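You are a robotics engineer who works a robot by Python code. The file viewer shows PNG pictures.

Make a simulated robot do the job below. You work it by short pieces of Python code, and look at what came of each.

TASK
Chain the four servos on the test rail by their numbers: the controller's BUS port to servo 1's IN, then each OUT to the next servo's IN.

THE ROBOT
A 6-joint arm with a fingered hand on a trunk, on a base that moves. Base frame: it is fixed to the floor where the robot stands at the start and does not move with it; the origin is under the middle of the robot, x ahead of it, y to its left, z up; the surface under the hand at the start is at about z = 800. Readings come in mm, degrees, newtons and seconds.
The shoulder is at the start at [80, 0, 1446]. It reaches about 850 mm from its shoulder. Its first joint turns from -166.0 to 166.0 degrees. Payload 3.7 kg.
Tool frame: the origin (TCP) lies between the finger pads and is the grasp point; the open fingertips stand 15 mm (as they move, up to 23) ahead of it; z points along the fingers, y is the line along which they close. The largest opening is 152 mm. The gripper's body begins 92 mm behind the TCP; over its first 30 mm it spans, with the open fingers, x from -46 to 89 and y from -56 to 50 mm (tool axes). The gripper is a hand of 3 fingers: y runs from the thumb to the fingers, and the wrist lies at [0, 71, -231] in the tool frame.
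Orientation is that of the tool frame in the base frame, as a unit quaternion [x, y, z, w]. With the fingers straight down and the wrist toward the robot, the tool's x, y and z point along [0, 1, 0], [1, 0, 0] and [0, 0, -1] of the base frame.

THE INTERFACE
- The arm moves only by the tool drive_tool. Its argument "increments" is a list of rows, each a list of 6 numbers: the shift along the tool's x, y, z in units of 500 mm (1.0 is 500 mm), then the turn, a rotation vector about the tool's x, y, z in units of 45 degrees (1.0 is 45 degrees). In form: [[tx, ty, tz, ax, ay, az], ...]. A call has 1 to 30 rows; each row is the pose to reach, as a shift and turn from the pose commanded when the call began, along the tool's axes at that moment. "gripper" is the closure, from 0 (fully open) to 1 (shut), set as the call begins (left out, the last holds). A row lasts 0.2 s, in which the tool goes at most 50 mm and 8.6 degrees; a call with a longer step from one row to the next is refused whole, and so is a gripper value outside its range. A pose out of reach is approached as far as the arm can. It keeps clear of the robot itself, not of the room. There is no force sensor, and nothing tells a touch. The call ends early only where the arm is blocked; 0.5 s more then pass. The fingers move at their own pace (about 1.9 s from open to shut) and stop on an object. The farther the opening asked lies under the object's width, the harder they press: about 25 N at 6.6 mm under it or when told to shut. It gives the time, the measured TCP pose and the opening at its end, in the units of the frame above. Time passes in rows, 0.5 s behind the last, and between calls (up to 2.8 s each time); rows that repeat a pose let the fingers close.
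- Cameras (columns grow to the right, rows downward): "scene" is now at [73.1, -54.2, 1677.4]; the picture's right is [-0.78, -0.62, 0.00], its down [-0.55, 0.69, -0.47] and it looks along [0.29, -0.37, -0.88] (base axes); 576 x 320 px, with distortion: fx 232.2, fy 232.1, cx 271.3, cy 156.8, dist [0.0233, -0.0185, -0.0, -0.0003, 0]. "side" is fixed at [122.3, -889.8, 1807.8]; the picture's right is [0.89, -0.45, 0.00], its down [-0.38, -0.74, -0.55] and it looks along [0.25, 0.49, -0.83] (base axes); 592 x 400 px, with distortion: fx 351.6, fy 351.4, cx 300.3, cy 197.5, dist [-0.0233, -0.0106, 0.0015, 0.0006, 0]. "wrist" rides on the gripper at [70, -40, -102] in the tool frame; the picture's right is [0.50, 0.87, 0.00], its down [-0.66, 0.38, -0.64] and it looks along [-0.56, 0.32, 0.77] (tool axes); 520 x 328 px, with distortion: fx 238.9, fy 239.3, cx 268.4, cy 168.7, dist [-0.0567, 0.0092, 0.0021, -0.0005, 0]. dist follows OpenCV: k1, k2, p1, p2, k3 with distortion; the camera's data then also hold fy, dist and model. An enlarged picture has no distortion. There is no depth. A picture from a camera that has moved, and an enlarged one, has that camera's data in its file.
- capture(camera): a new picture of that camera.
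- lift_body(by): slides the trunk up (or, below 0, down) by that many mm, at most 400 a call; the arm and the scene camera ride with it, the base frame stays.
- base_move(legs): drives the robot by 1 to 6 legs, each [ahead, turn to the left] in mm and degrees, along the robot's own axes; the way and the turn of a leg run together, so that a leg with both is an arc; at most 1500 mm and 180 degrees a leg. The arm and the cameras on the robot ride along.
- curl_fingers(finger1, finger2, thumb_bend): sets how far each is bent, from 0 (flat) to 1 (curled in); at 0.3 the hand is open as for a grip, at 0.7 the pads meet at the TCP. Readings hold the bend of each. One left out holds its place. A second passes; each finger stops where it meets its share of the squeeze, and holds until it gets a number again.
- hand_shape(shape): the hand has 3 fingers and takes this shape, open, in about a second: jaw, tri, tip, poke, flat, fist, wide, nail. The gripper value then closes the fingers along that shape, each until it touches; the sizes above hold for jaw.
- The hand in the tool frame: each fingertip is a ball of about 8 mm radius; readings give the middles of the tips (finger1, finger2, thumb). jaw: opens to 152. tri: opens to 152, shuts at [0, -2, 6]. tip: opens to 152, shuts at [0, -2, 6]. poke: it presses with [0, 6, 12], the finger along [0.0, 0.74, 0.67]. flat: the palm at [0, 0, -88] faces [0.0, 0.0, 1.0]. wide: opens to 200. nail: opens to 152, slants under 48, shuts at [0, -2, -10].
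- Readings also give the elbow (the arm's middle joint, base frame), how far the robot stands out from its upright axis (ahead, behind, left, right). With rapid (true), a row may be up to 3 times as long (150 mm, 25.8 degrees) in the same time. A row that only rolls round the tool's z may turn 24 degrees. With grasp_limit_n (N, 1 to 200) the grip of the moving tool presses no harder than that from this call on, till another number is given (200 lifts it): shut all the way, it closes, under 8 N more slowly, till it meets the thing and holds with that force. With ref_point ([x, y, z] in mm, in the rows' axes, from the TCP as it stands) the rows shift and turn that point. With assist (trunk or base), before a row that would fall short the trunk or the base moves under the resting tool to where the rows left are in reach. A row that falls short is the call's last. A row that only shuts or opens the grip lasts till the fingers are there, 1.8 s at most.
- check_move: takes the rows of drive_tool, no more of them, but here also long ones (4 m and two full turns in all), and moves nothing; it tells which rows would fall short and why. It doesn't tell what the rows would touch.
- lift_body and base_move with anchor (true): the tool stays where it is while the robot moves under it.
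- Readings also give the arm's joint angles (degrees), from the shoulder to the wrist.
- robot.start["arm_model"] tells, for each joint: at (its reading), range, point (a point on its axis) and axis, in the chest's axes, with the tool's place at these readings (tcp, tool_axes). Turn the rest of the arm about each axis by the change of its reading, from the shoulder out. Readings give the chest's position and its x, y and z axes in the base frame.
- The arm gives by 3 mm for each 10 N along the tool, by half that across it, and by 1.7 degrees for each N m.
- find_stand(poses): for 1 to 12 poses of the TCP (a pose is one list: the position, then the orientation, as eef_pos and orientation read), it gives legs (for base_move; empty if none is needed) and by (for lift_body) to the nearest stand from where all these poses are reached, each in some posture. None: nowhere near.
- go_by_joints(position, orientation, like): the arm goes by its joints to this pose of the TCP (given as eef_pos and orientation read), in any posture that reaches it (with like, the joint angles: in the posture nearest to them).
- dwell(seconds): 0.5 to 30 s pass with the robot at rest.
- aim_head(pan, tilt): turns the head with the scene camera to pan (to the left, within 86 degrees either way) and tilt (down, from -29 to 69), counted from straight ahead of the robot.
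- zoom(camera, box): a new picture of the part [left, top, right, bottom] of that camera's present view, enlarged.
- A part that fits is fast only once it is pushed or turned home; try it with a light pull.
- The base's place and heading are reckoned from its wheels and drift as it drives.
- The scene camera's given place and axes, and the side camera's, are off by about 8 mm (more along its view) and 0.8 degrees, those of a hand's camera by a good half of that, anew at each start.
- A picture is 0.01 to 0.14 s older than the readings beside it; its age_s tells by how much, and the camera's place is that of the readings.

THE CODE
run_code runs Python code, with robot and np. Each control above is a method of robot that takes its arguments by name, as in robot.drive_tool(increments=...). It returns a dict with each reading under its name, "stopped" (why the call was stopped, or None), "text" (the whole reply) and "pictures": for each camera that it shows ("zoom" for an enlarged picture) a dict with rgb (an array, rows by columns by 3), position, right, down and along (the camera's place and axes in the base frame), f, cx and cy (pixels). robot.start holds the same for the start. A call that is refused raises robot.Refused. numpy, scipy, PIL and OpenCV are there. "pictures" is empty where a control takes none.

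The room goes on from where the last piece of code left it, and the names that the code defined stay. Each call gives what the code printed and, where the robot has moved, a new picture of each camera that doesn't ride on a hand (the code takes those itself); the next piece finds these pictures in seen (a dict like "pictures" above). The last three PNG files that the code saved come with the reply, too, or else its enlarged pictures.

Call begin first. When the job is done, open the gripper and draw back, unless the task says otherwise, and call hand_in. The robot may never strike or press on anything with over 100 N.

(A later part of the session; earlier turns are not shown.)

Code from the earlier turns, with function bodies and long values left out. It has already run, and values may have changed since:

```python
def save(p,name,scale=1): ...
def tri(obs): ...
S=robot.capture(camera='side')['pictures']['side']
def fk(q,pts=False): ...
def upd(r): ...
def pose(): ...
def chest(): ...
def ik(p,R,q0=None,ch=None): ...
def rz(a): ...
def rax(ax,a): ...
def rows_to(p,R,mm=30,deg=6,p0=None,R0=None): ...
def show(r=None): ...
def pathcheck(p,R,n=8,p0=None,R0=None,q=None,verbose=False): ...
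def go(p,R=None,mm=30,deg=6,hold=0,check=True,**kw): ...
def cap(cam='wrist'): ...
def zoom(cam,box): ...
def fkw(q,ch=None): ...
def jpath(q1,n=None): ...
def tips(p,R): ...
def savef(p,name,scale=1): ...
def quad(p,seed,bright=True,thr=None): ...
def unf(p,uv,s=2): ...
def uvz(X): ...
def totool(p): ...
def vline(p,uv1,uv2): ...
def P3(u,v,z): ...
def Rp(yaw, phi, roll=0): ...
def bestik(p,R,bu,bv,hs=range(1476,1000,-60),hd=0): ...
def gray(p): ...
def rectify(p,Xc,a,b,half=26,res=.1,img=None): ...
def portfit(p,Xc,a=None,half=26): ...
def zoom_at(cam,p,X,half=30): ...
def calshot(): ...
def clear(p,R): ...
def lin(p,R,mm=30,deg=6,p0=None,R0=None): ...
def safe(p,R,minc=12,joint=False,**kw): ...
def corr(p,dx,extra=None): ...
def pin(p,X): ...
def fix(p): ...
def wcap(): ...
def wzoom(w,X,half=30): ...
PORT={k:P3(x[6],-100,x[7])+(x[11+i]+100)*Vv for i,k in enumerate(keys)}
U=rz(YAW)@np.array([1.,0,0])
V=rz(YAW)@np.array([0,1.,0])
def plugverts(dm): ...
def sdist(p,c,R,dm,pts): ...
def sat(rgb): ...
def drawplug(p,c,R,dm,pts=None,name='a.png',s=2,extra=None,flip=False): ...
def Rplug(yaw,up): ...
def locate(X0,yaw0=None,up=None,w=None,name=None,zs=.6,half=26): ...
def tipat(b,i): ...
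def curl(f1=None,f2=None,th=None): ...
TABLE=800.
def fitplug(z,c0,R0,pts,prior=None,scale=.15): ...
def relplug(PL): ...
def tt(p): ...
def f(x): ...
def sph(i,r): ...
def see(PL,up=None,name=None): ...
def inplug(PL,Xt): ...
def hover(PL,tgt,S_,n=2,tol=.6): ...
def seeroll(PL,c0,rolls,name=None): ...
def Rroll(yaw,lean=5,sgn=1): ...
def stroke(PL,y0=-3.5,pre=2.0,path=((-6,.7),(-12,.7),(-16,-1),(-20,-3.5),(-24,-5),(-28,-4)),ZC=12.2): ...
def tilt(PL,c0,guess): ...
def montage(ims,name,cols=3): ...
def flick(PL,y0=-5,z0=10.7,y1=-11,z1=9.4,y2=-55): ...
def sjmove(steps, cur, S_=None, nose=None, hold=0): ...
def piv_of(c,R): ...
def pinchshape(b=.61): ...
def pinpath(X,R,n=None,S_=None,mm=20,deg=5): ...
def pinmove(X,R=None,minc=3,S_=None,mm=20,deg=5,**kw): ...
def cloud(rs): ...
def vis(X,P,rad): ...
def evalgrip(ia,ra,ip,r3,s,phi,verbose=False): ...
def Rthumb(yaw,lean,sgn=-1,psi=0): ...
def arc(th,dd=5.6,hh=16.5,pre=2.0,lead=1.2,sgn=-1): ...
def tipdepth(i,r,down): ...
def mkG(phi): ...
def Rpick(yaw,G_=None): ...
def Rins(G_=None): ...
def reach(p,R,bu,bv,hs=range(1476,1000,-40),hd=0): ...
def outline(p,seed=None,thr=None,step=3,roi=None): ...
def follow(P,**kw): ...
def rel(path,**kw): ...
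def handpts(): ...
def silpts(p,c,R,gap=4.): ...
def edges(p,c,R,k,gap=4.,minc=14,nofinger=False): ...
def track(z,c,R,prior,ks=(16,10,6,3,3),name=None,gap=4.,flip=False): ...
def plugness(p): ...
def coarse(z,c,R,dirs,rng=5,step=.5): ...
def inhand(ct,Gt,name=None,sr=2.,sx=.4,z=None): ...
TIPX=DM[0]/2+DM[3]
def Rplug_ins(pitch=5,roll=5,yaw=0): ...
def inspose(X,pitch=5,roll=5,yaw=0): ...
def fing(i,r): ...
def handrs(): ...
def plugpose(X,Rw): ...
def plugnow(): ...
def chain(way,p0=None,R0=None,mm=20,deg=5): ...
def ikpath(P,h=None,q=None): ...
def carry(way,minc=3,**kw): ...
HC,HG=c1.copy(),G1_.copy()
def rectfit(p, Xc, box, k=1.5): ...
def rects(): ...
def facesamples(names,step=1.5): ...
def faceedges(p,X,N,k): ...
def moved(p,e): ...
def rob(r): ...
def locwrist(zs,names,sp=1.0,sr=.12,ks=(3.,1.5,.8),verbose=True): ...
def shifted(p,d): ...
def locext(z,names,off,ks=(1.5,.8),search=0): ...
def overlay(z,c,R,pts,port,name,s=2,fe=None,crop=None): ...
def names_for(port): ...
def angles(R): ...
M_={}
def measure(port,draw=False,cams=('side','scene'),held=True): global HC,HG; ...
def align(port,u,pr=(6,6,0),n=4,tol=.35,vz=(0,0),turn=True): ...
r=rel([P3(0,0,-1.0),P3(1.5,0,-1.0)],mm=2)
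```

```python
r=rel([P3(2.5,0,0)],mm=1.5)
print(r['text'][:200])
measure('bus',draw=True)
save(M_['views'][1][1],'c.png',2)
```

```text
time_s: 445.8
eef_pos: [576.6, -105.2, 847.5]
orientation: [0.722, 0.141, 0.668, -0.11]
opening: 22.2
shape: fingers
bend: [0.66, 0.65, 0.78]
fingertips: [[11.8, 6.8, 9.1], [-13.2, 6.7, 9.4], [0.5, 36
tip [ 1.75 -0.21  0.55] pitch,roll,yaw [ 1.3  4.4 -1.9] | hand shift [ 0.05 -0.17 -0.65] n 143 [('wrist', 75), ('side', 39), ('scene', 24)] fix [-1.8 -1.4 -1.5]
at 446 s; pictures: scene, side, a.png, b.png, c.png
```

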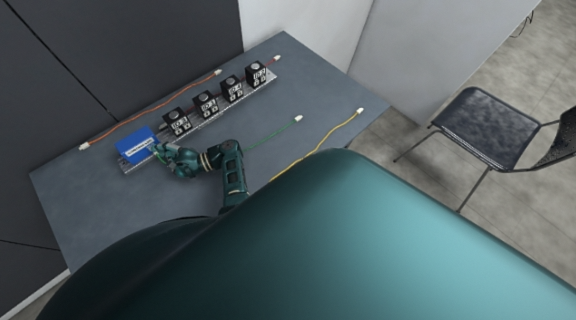

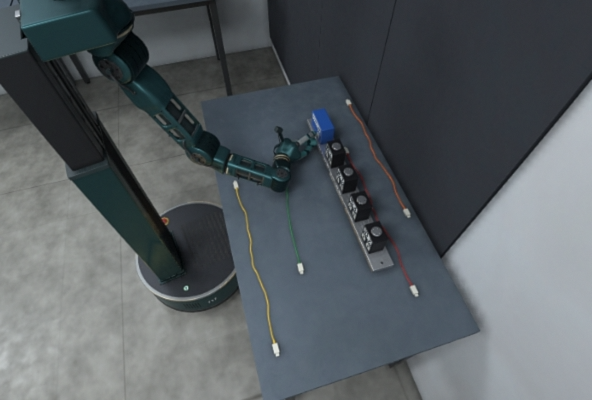

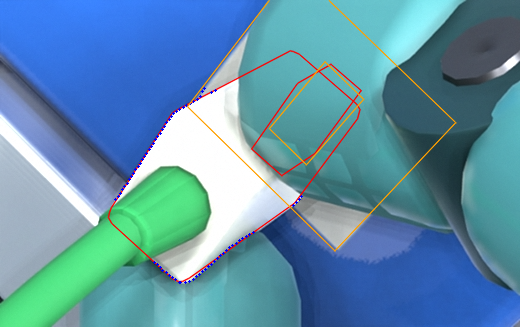

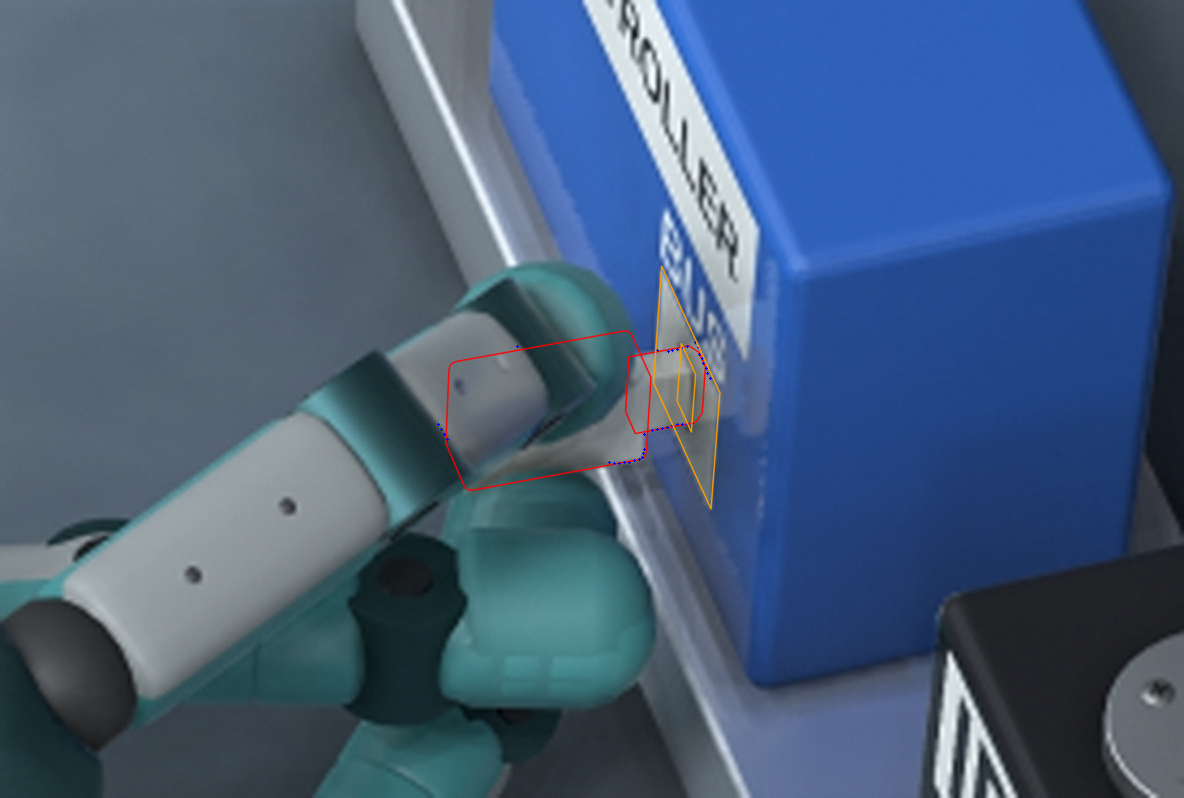

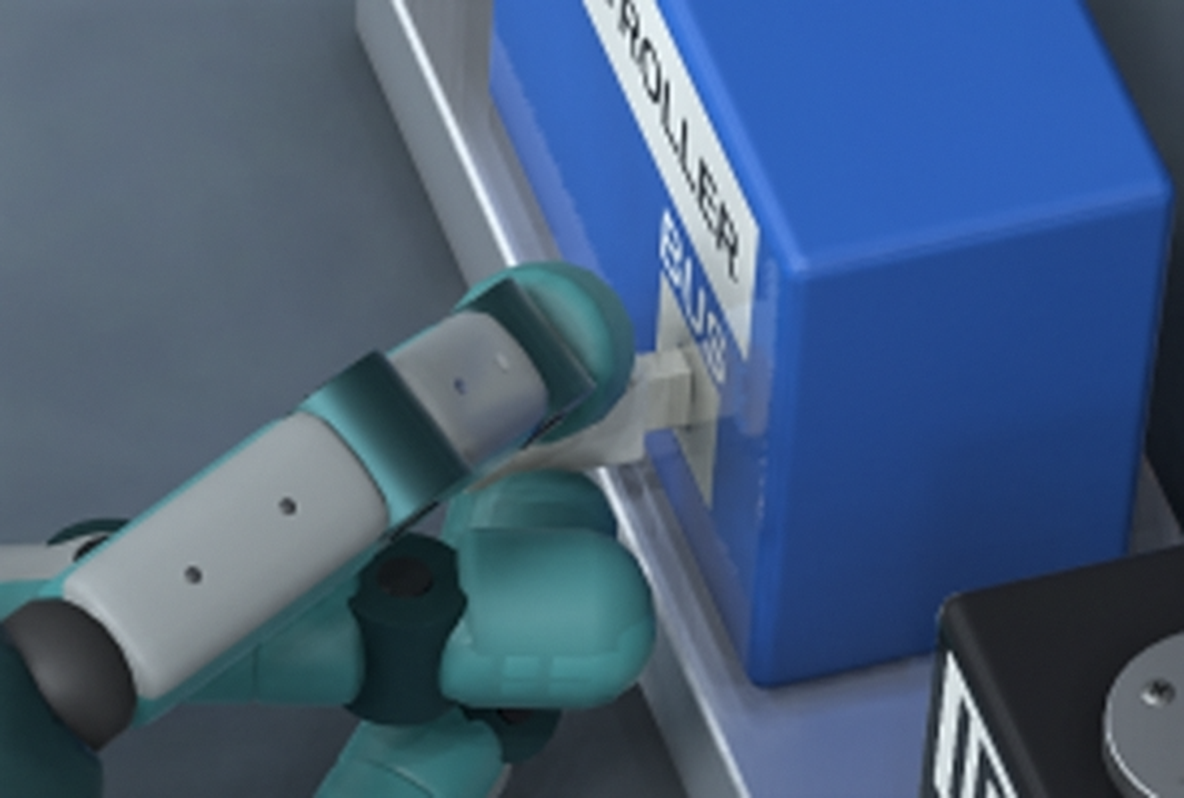

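```python
r=rel([P3(1.0,0.2,-0.5),P3(2.5,0.2,-0.5)],mm=1.5)
print(r['text'][:200]); print(clear(*pose()))
measure('bus',draw=True)
save(M_['views'][1][1],'c.png',2)
```

```text
time_s: 446.9
eef_pos: [575.4, -104.5, 848.2]
orientation: [0.723, 0.141, 0.668, -0.111]
opening: 22.0
shape: fingers
bend: [0.66, 0.65, 0.78]
fingertips: [[11.8, 6.8, 9.1], [-13.2, 6.7, 9.4], [0.5, 3
[  1.63  10.47 221.47]
tip [2.11 0.19 0.04] pitch,roll,yaw [ 1.1  4.  -1.6] | hand shift [-0.35 -0.21 -0.18] n 138 [('wrist', 75), ('side', 38), ('scene', 27)] fix [-0.4 -0.9 -1.1]
at 447 s; pictures: scene, side, a.png, b.png, c.png
```

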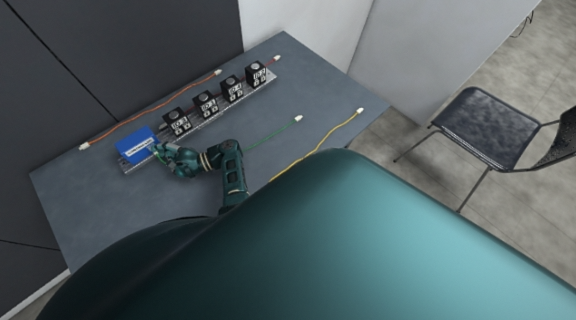

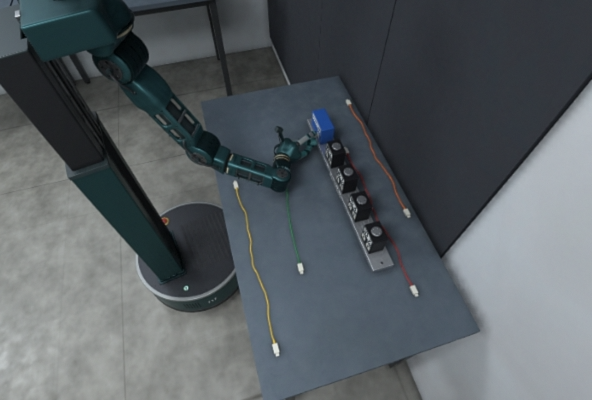

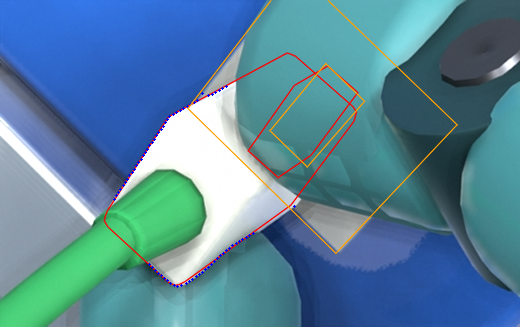

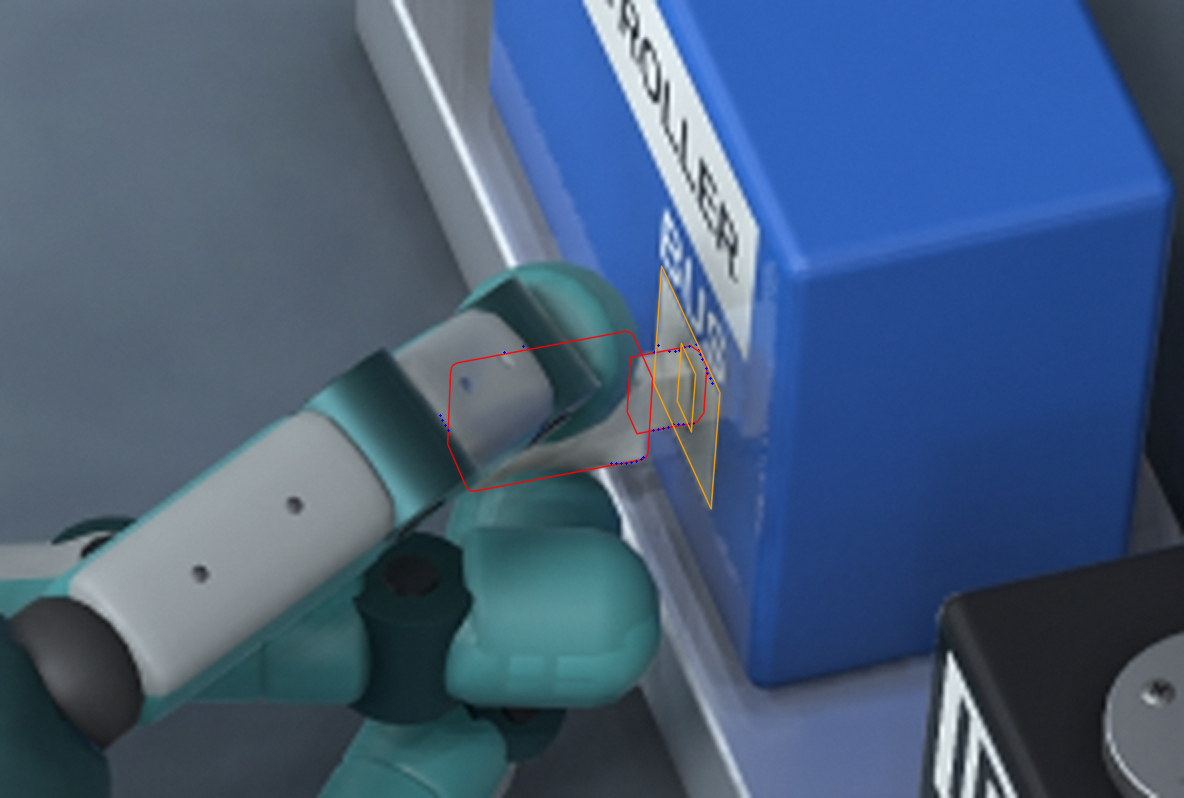

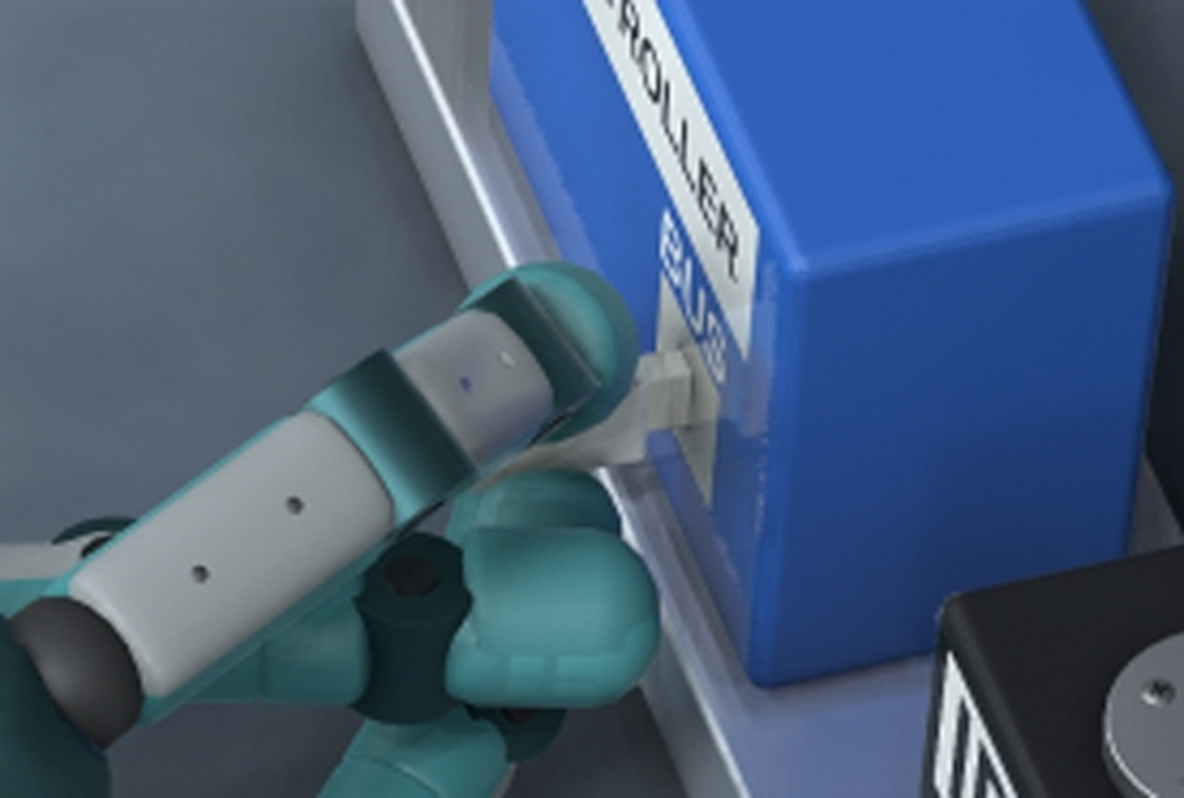

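```python
p,R=pose();X,r=handpts();Y=uvz(p+X@R.T)
lo=np.array([608,-530,700]);hi=np.array([690,105,820])
db=np.linalg.norm(np.maximum(np.maximum(lo-Y,Y-hi),0),axis=1)-r
i=db.argmin();print('rail',db[i],X[i],Y[i],r[i])
t=Y[:,2]-TABLE-r;i=t.argmin();print('table',t[i],X[i],Y[i],r[i])
print('HC',HC,'HG',np.round(HG,3))
c,Rq=plugnow();T=c+Rq[:,0]*TIPX
for dr,dp in [(0,0),(3,0),(3,3),(4,5),(0,3)]:
    dR=rax(V,dp)@rax(U,dr);print(dr,dp,clear(T+dR@(p-T),dR@R),np.round(angles(dR@Rq),1))
z1=zoom_at('side',S,PORT['3in']-V*17,30);z2=zoom_at('scene',cap('scene'),PORT['3in']-V*17,30);w=wcap()
save(z1,'a.png',2);save(z2,'b.png',2);save(w,'c.png',2)
```

```text
rail 9.977177288093216 [-13.16   7.6   10.  ] [596.5   -5.07 834.46] 8.5
table 1.6325709605406473 [-38.1  22.  -39. ] [560.31 -43.9  814.13] 12.5
HC [ 0.13  4.91 15.82] HG [[ 0.04  1.    0.  ]
 [ 0.53 -0.02  0.85]
 [ 0.85 -0.03 -0.53]]
0 0 [  1.63  10.47 221.47] [ 1.   4.  -1.6]
3 0 [ -0.65  10.47 221.47] [ 1.1  1.  -1.5]
3 3 [  2.55   9.72 220.72] [ 4.1  1.1 -1.5]
4 5 [  4.    9.2 220.2] [ 6.1  0.1 -1.5]
0 3 [  4.83   9.71 220.71] [ 4.   4.1 -1.6]
at 447 s; pictures: a.png, b.png, c.png
```

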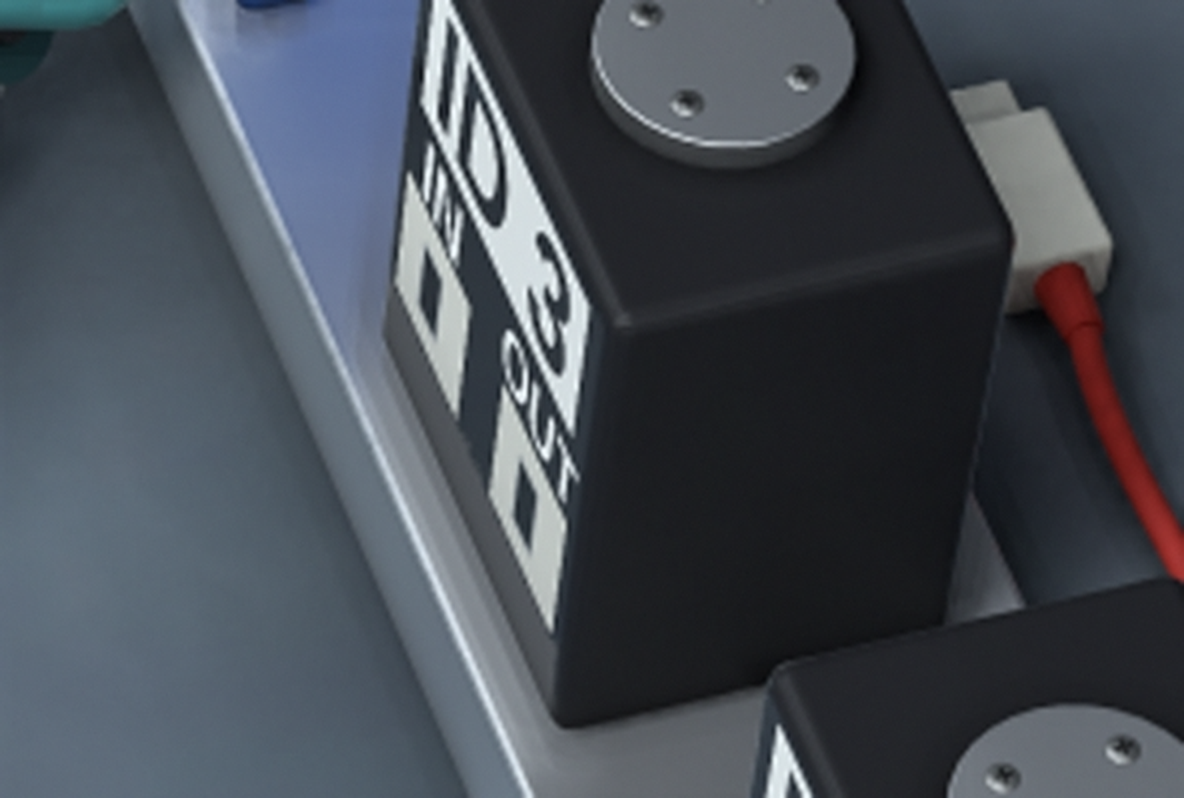

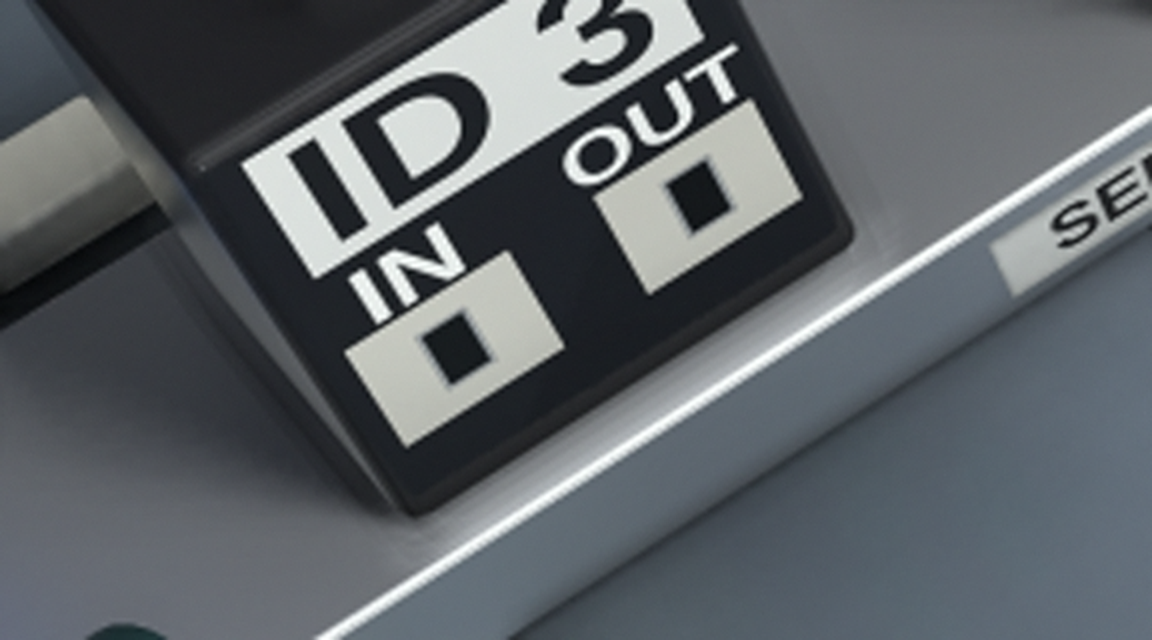

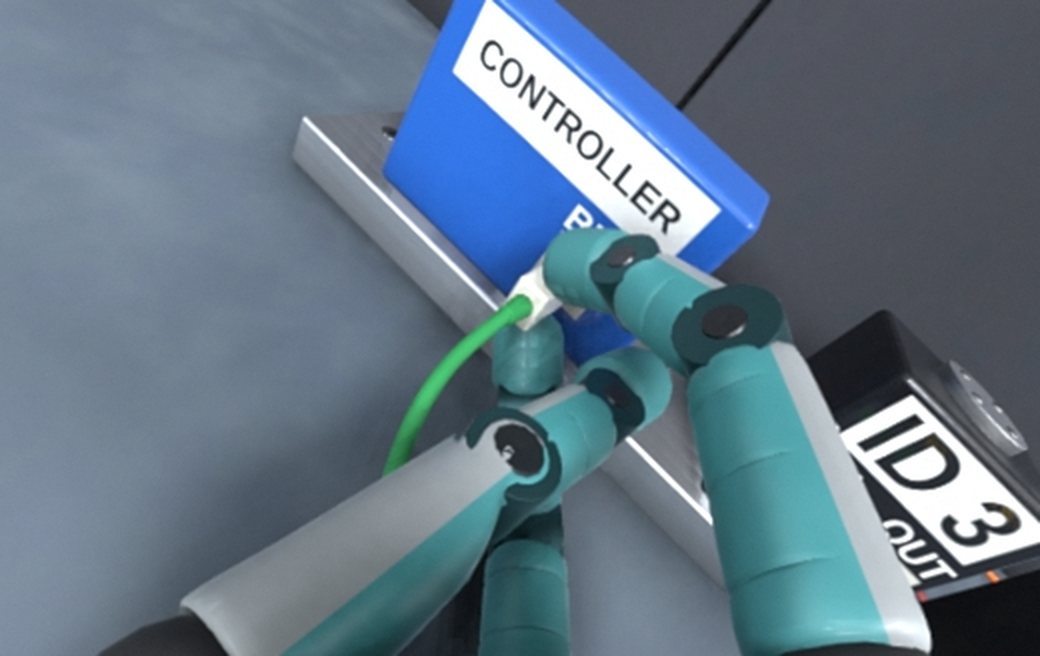

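```python
def turn_tip(dr=0,dp=0,dy=0,sh=(0,0,0),**kw):
    c,Rq=plugnow();T=c+Rq[:,0]*TIPX;p,R=pose();dR=rz(dy)@rax(V,dp)@rax(U,dr);arm=T-p
    return rel([(P3(*sh)-(dR@arm-arm),dR)],mm=2,deg=1,**kw)
r=turn_tip(3,1.5,0)
print(r['text'][:200]); print(clear(*pose()))
measure('bus',draw=True)
save(M_['views'][1][1],'c.png',2)
```

```text
time_s: 448.2
eef_pos: [577.6, -105.9, 847.4]
orientation: [0.725, 0.121, 0.665, -0.131]
opening: 22.3
shape: fingers
bend: [0.66, 0.65, 0.78]
fingertips: [[11.8, 6.8, 9.1], [-13.2, 6.7, 9.4], [0.5, 3
[ -0.55   7.74 218.74]
tip [ 3.29 -0.38  0.36] pitch,roll,yaw [ 3.2  1.8 -0.3] | hand shift [ 0.44  0.05 -0.09] n 148 [('wrist', 83), ('side', 37), ('scene', 21)] fix [-1.2 -1.1 -0.9]
at 448 s; pictures: scene, side, a.png, b.png, c.png
```

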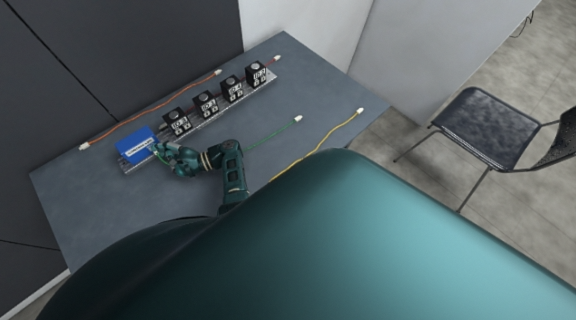

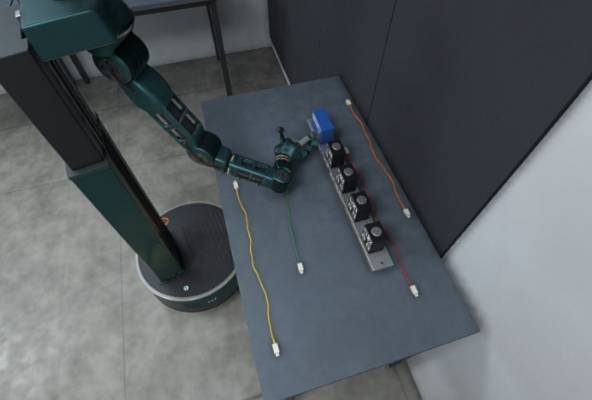

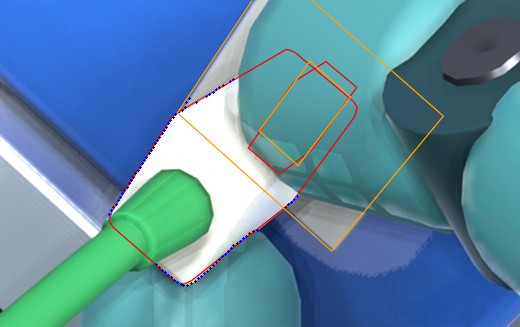

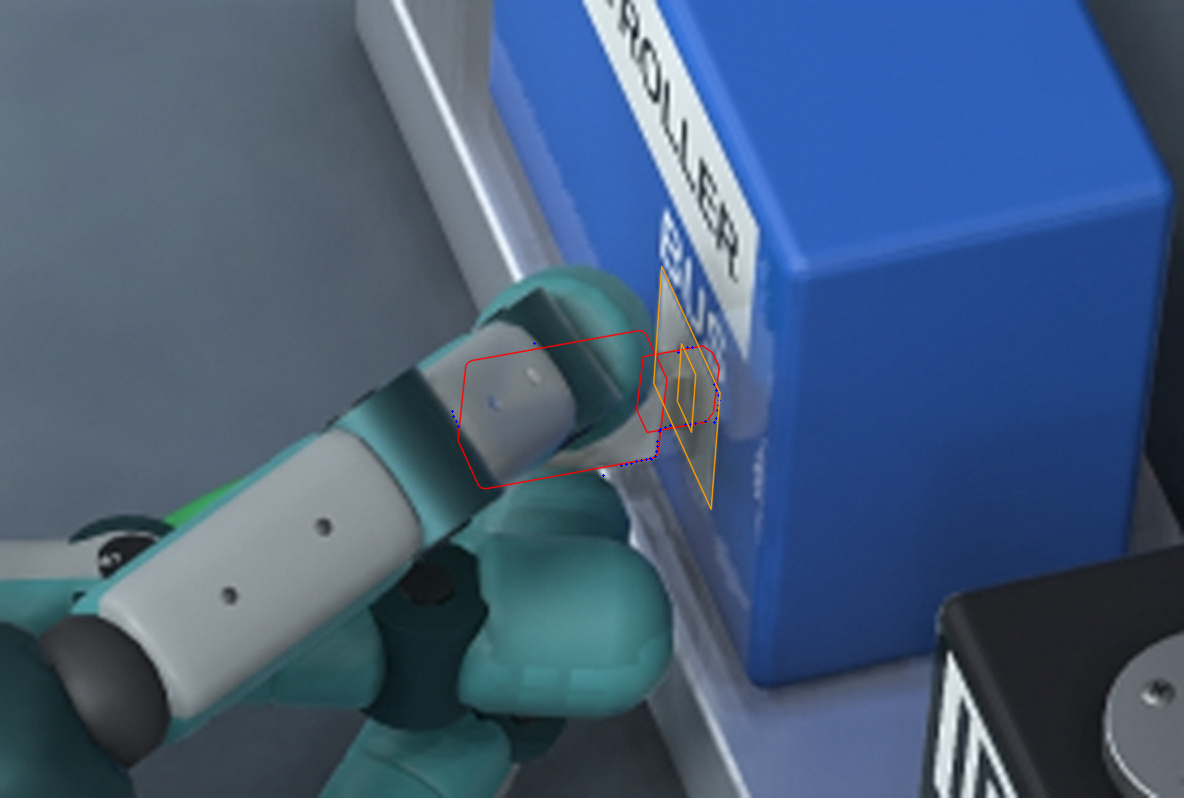

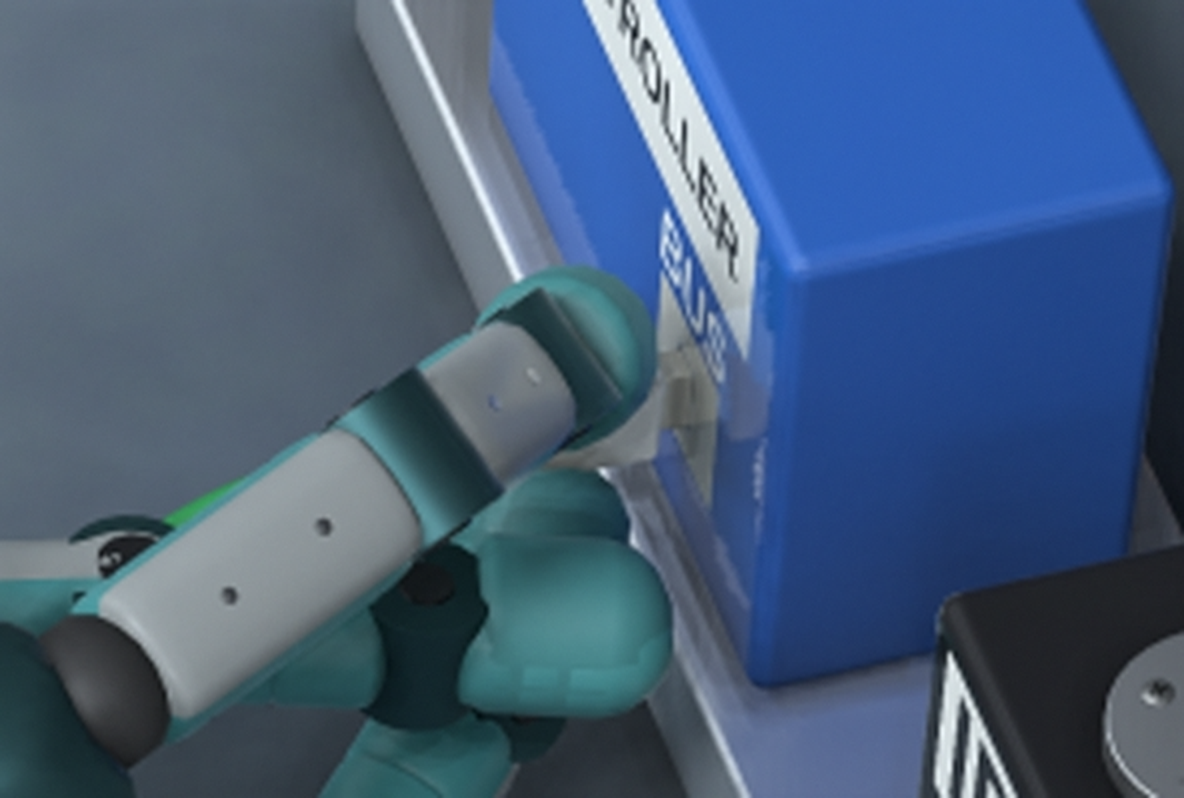

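```python
r=rel([P3(3,0.2,0)],mm=1.5)
print(r['text'][:200]); print(clear(*pose()))
measure('bus',draw=True)
save(M_['views'][1][1],'c.png',2)
```

```text
time_s: 449.7
eef_pos: [579.8, -105.8, 849.0]
orientation: [0.725, 0.121, 0.665, -0.131]
opening: 22.3
shape: fingers
bend: [0.66, 0.65, 0.78]
fingertips: [[11.8, 6.8, 9.1], [-13.2, 6.7, 9.4], [0.5, 3
[  1.05   5.59 216.59]
tip [ 5.97 -0.34  0.15] pitch,roll,yaw [4.6 1.8 0.2] | hand shift [ 0.04 -0.17 -0.43] n 146 [('wrist', 89), ('side', 17), ('scene', 17)] fix [-0.8 -1.1 -1.3]
at 450 s; pictures: scene, side, a.png, b.png, c.png
```

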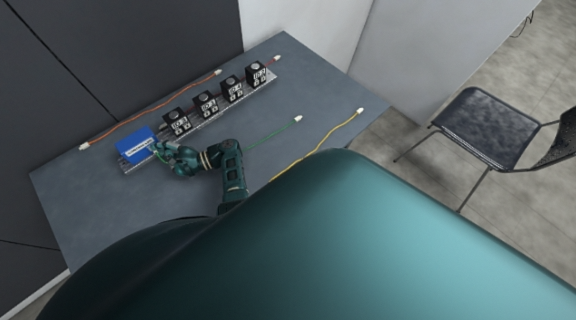

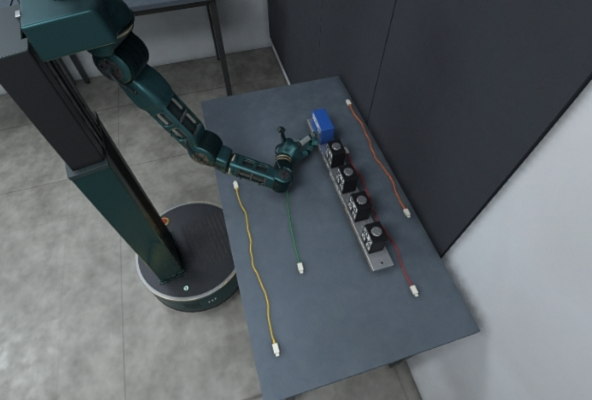

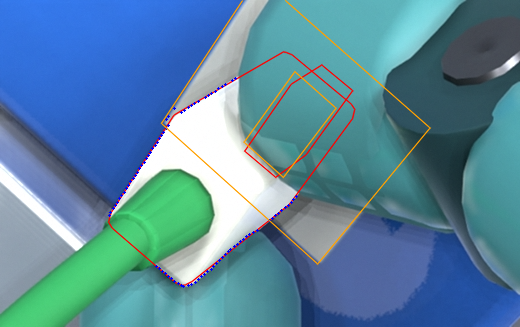

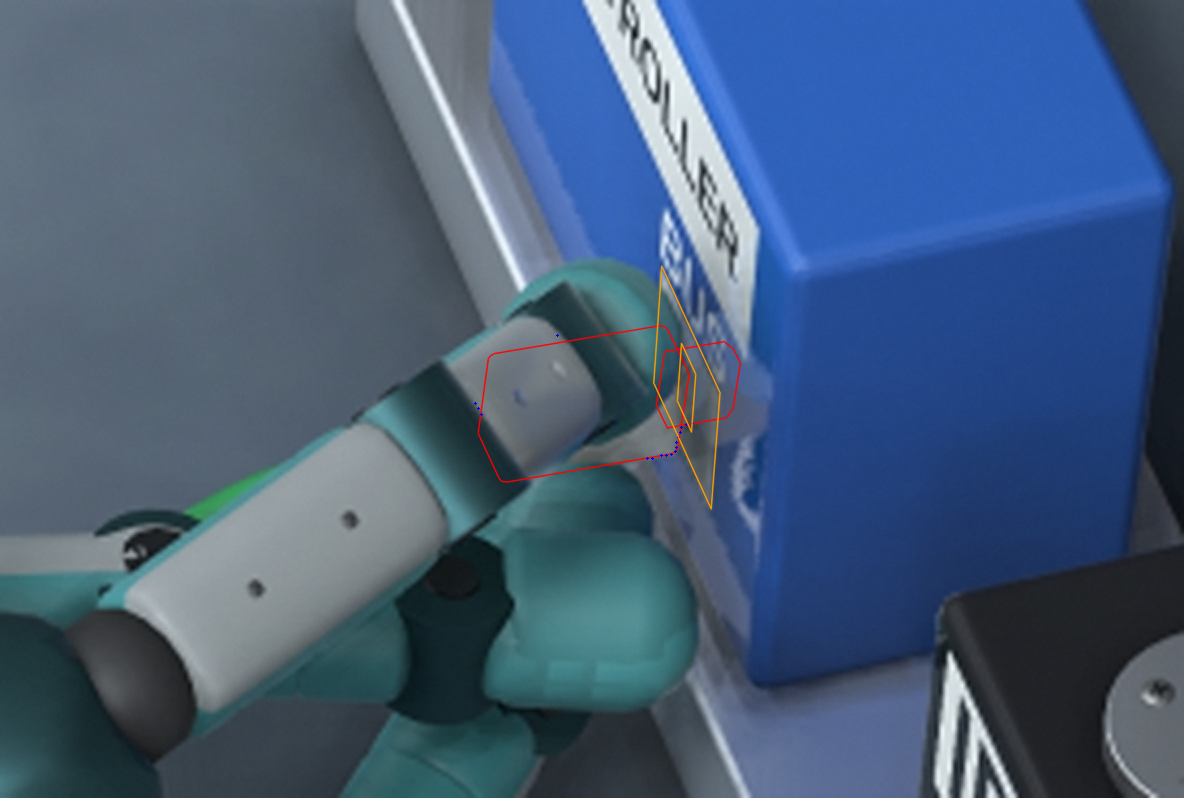

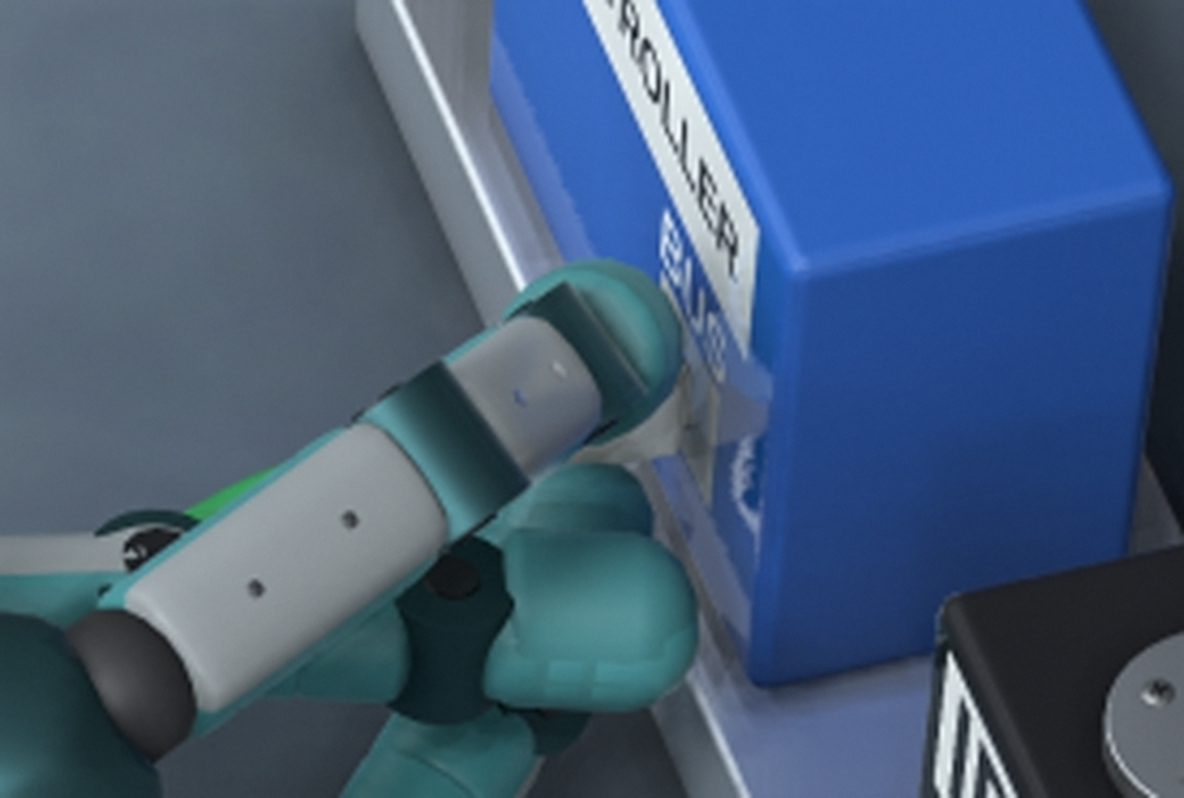

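```python
r=rel([P3(3,0,-0.3)],mm=1.5)
print(r['text'][:200]); print(clear(*pose()))
measure('bus',draw=True)
save(M_['views'][1][1],'c.png',2)
```

```text
time_s: 450.8
eef_pos: [581.0, -106.3, 848.3]
orientation: [0.725, 0.121, 0.665, -0.131]
opening: 22.3
shape: fingers
bend: [0.66, 0.65, 0.78]
fingertips: [[11.8, 6.8, 9.1], [-13.2, 6.7, 9.4], [0.5, 3
[  0.35   4.32 215.32]
tip [ 7.59 -0.3  -0.04] pitch,roll,yaw [ 3.9  2.2 -0.7] | hand shift [-0.21  0.07  0.  ] n 145 [('wrist', 90), ('side', 17), ('scene', 16)] fix [-0.8 -1.4 -1.3]
at 451 s; pictures: scene, side, a.png, b.png, c.png
```

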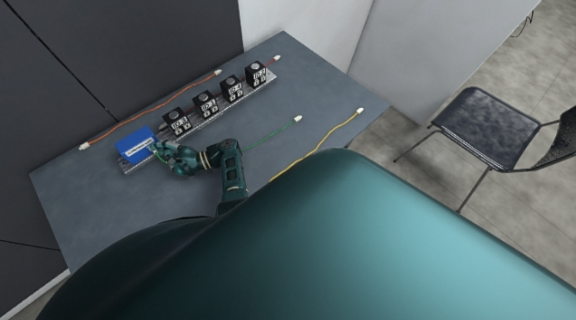

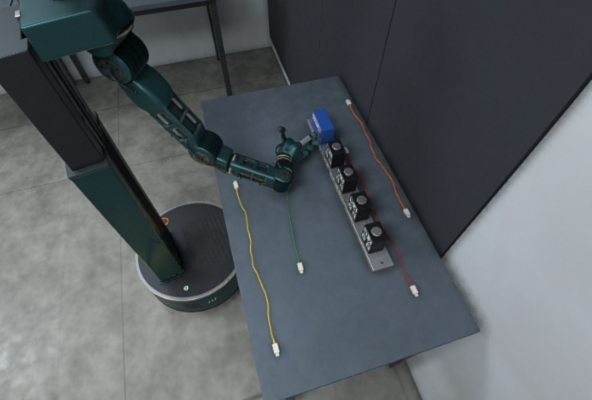

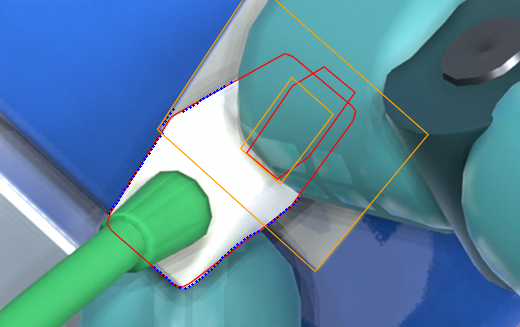

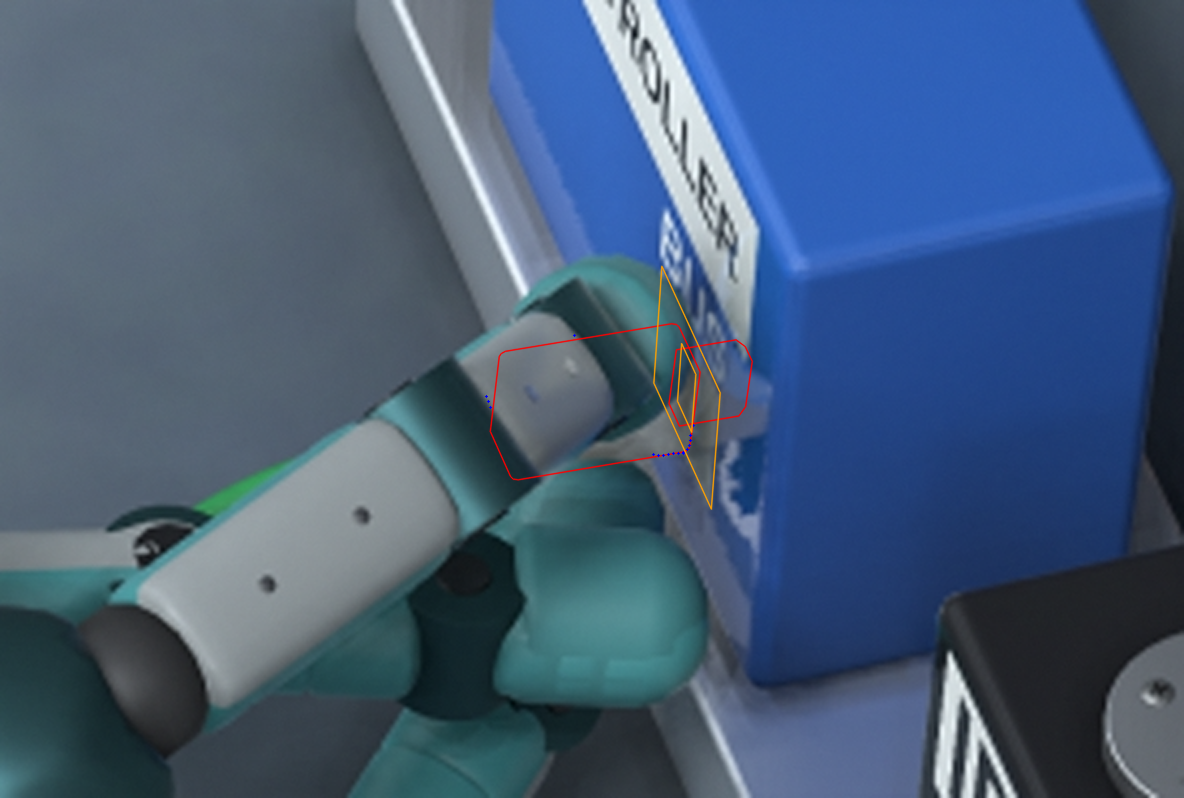

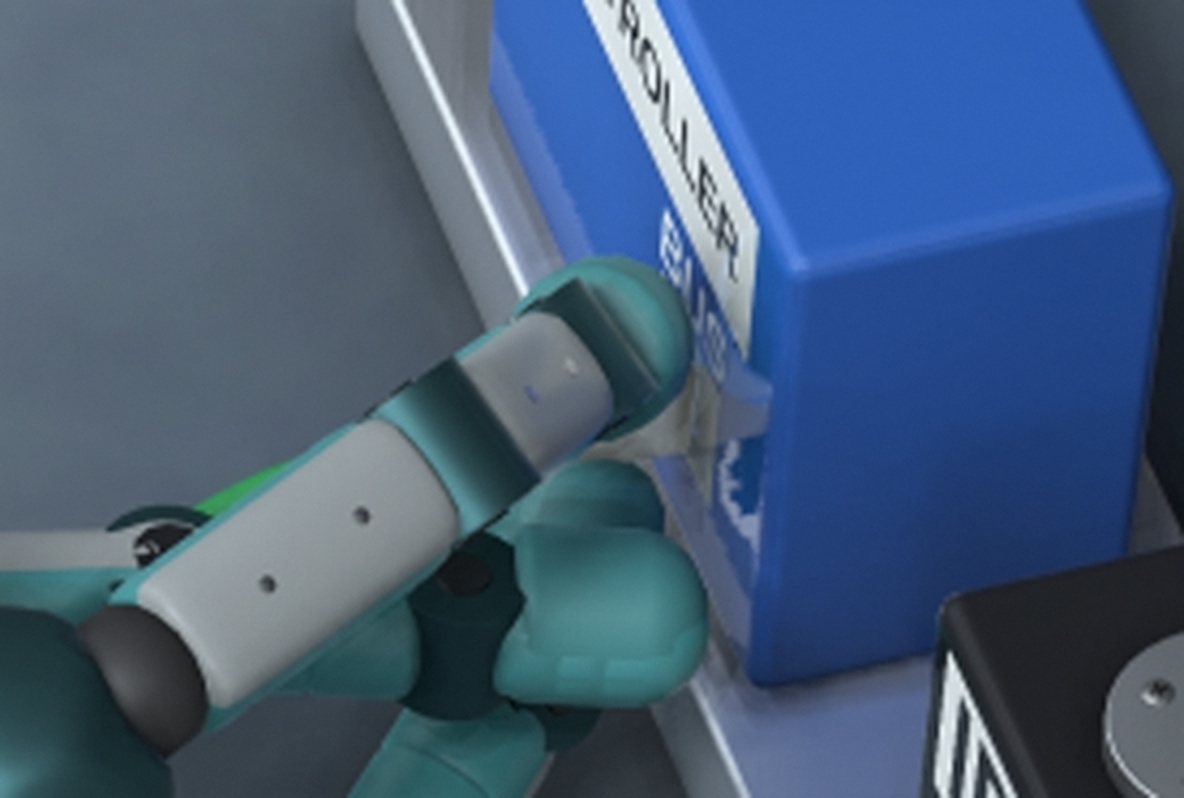

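```python
r=rel([P3(1.5,0,0)],mm=1.5);measure('bus');print(uvz(pose()[0]))
for k in range(3):
    r=rel([P3(-2.5,0,0)],mm=1.5);measure('bus',draw=k==2);print(uvz(pose()[0]))
save(M_['views'][1][1],'c.png',2)
```

```text
tip [ 7.75 -0.27  0.05] pitch,roll,yaw [ 2.6  2.4 -0.4] | hand shift [-0.06 -0.15 -0.19] n 145 [('wrist', 90), ('side', 19), ('scene', 18)] fix [-0.8 -1.4 -1.3]
[591.06  -3.64 848.  ]
tip [ 7.88 -0.36  0.23] pitch,roll,yaw [ 1.5  1.8 -0.9] | hand shift [-0.02  0.25  0.15] n 145 [('wrist', 86), ('side', 19), ('scene', 15)] fix [-0.6 -0.5 -0.7]
[590.81  -3.38 847.8 ]
tip [ 7.91 -0.34  0.16] pitch,roll,yaw [ 1.7  2.1 -0.9] | hand shift [-0.19  0.19  0.32] n 144 [('wrist', 85), ('side', 21), ('scene', 16)] fix [-0.6 -0.5 -0.7]
[590.5   -3.33 848.  ]
tip [ 7.85 -0.38 -0.11] pitch,roll,yaw [ 2.2  2.1 -2. ] | hand shift [0.12 0.41 0.5 ] n 146 [('wrist', 84), ('side', 17), ('scene', 15)] fix [-0.5 -0.6 -1.3]
[590.53  -2.92 848.  ]
at 454 s; pictures: scene, side, a.png, b.png, c.png
```

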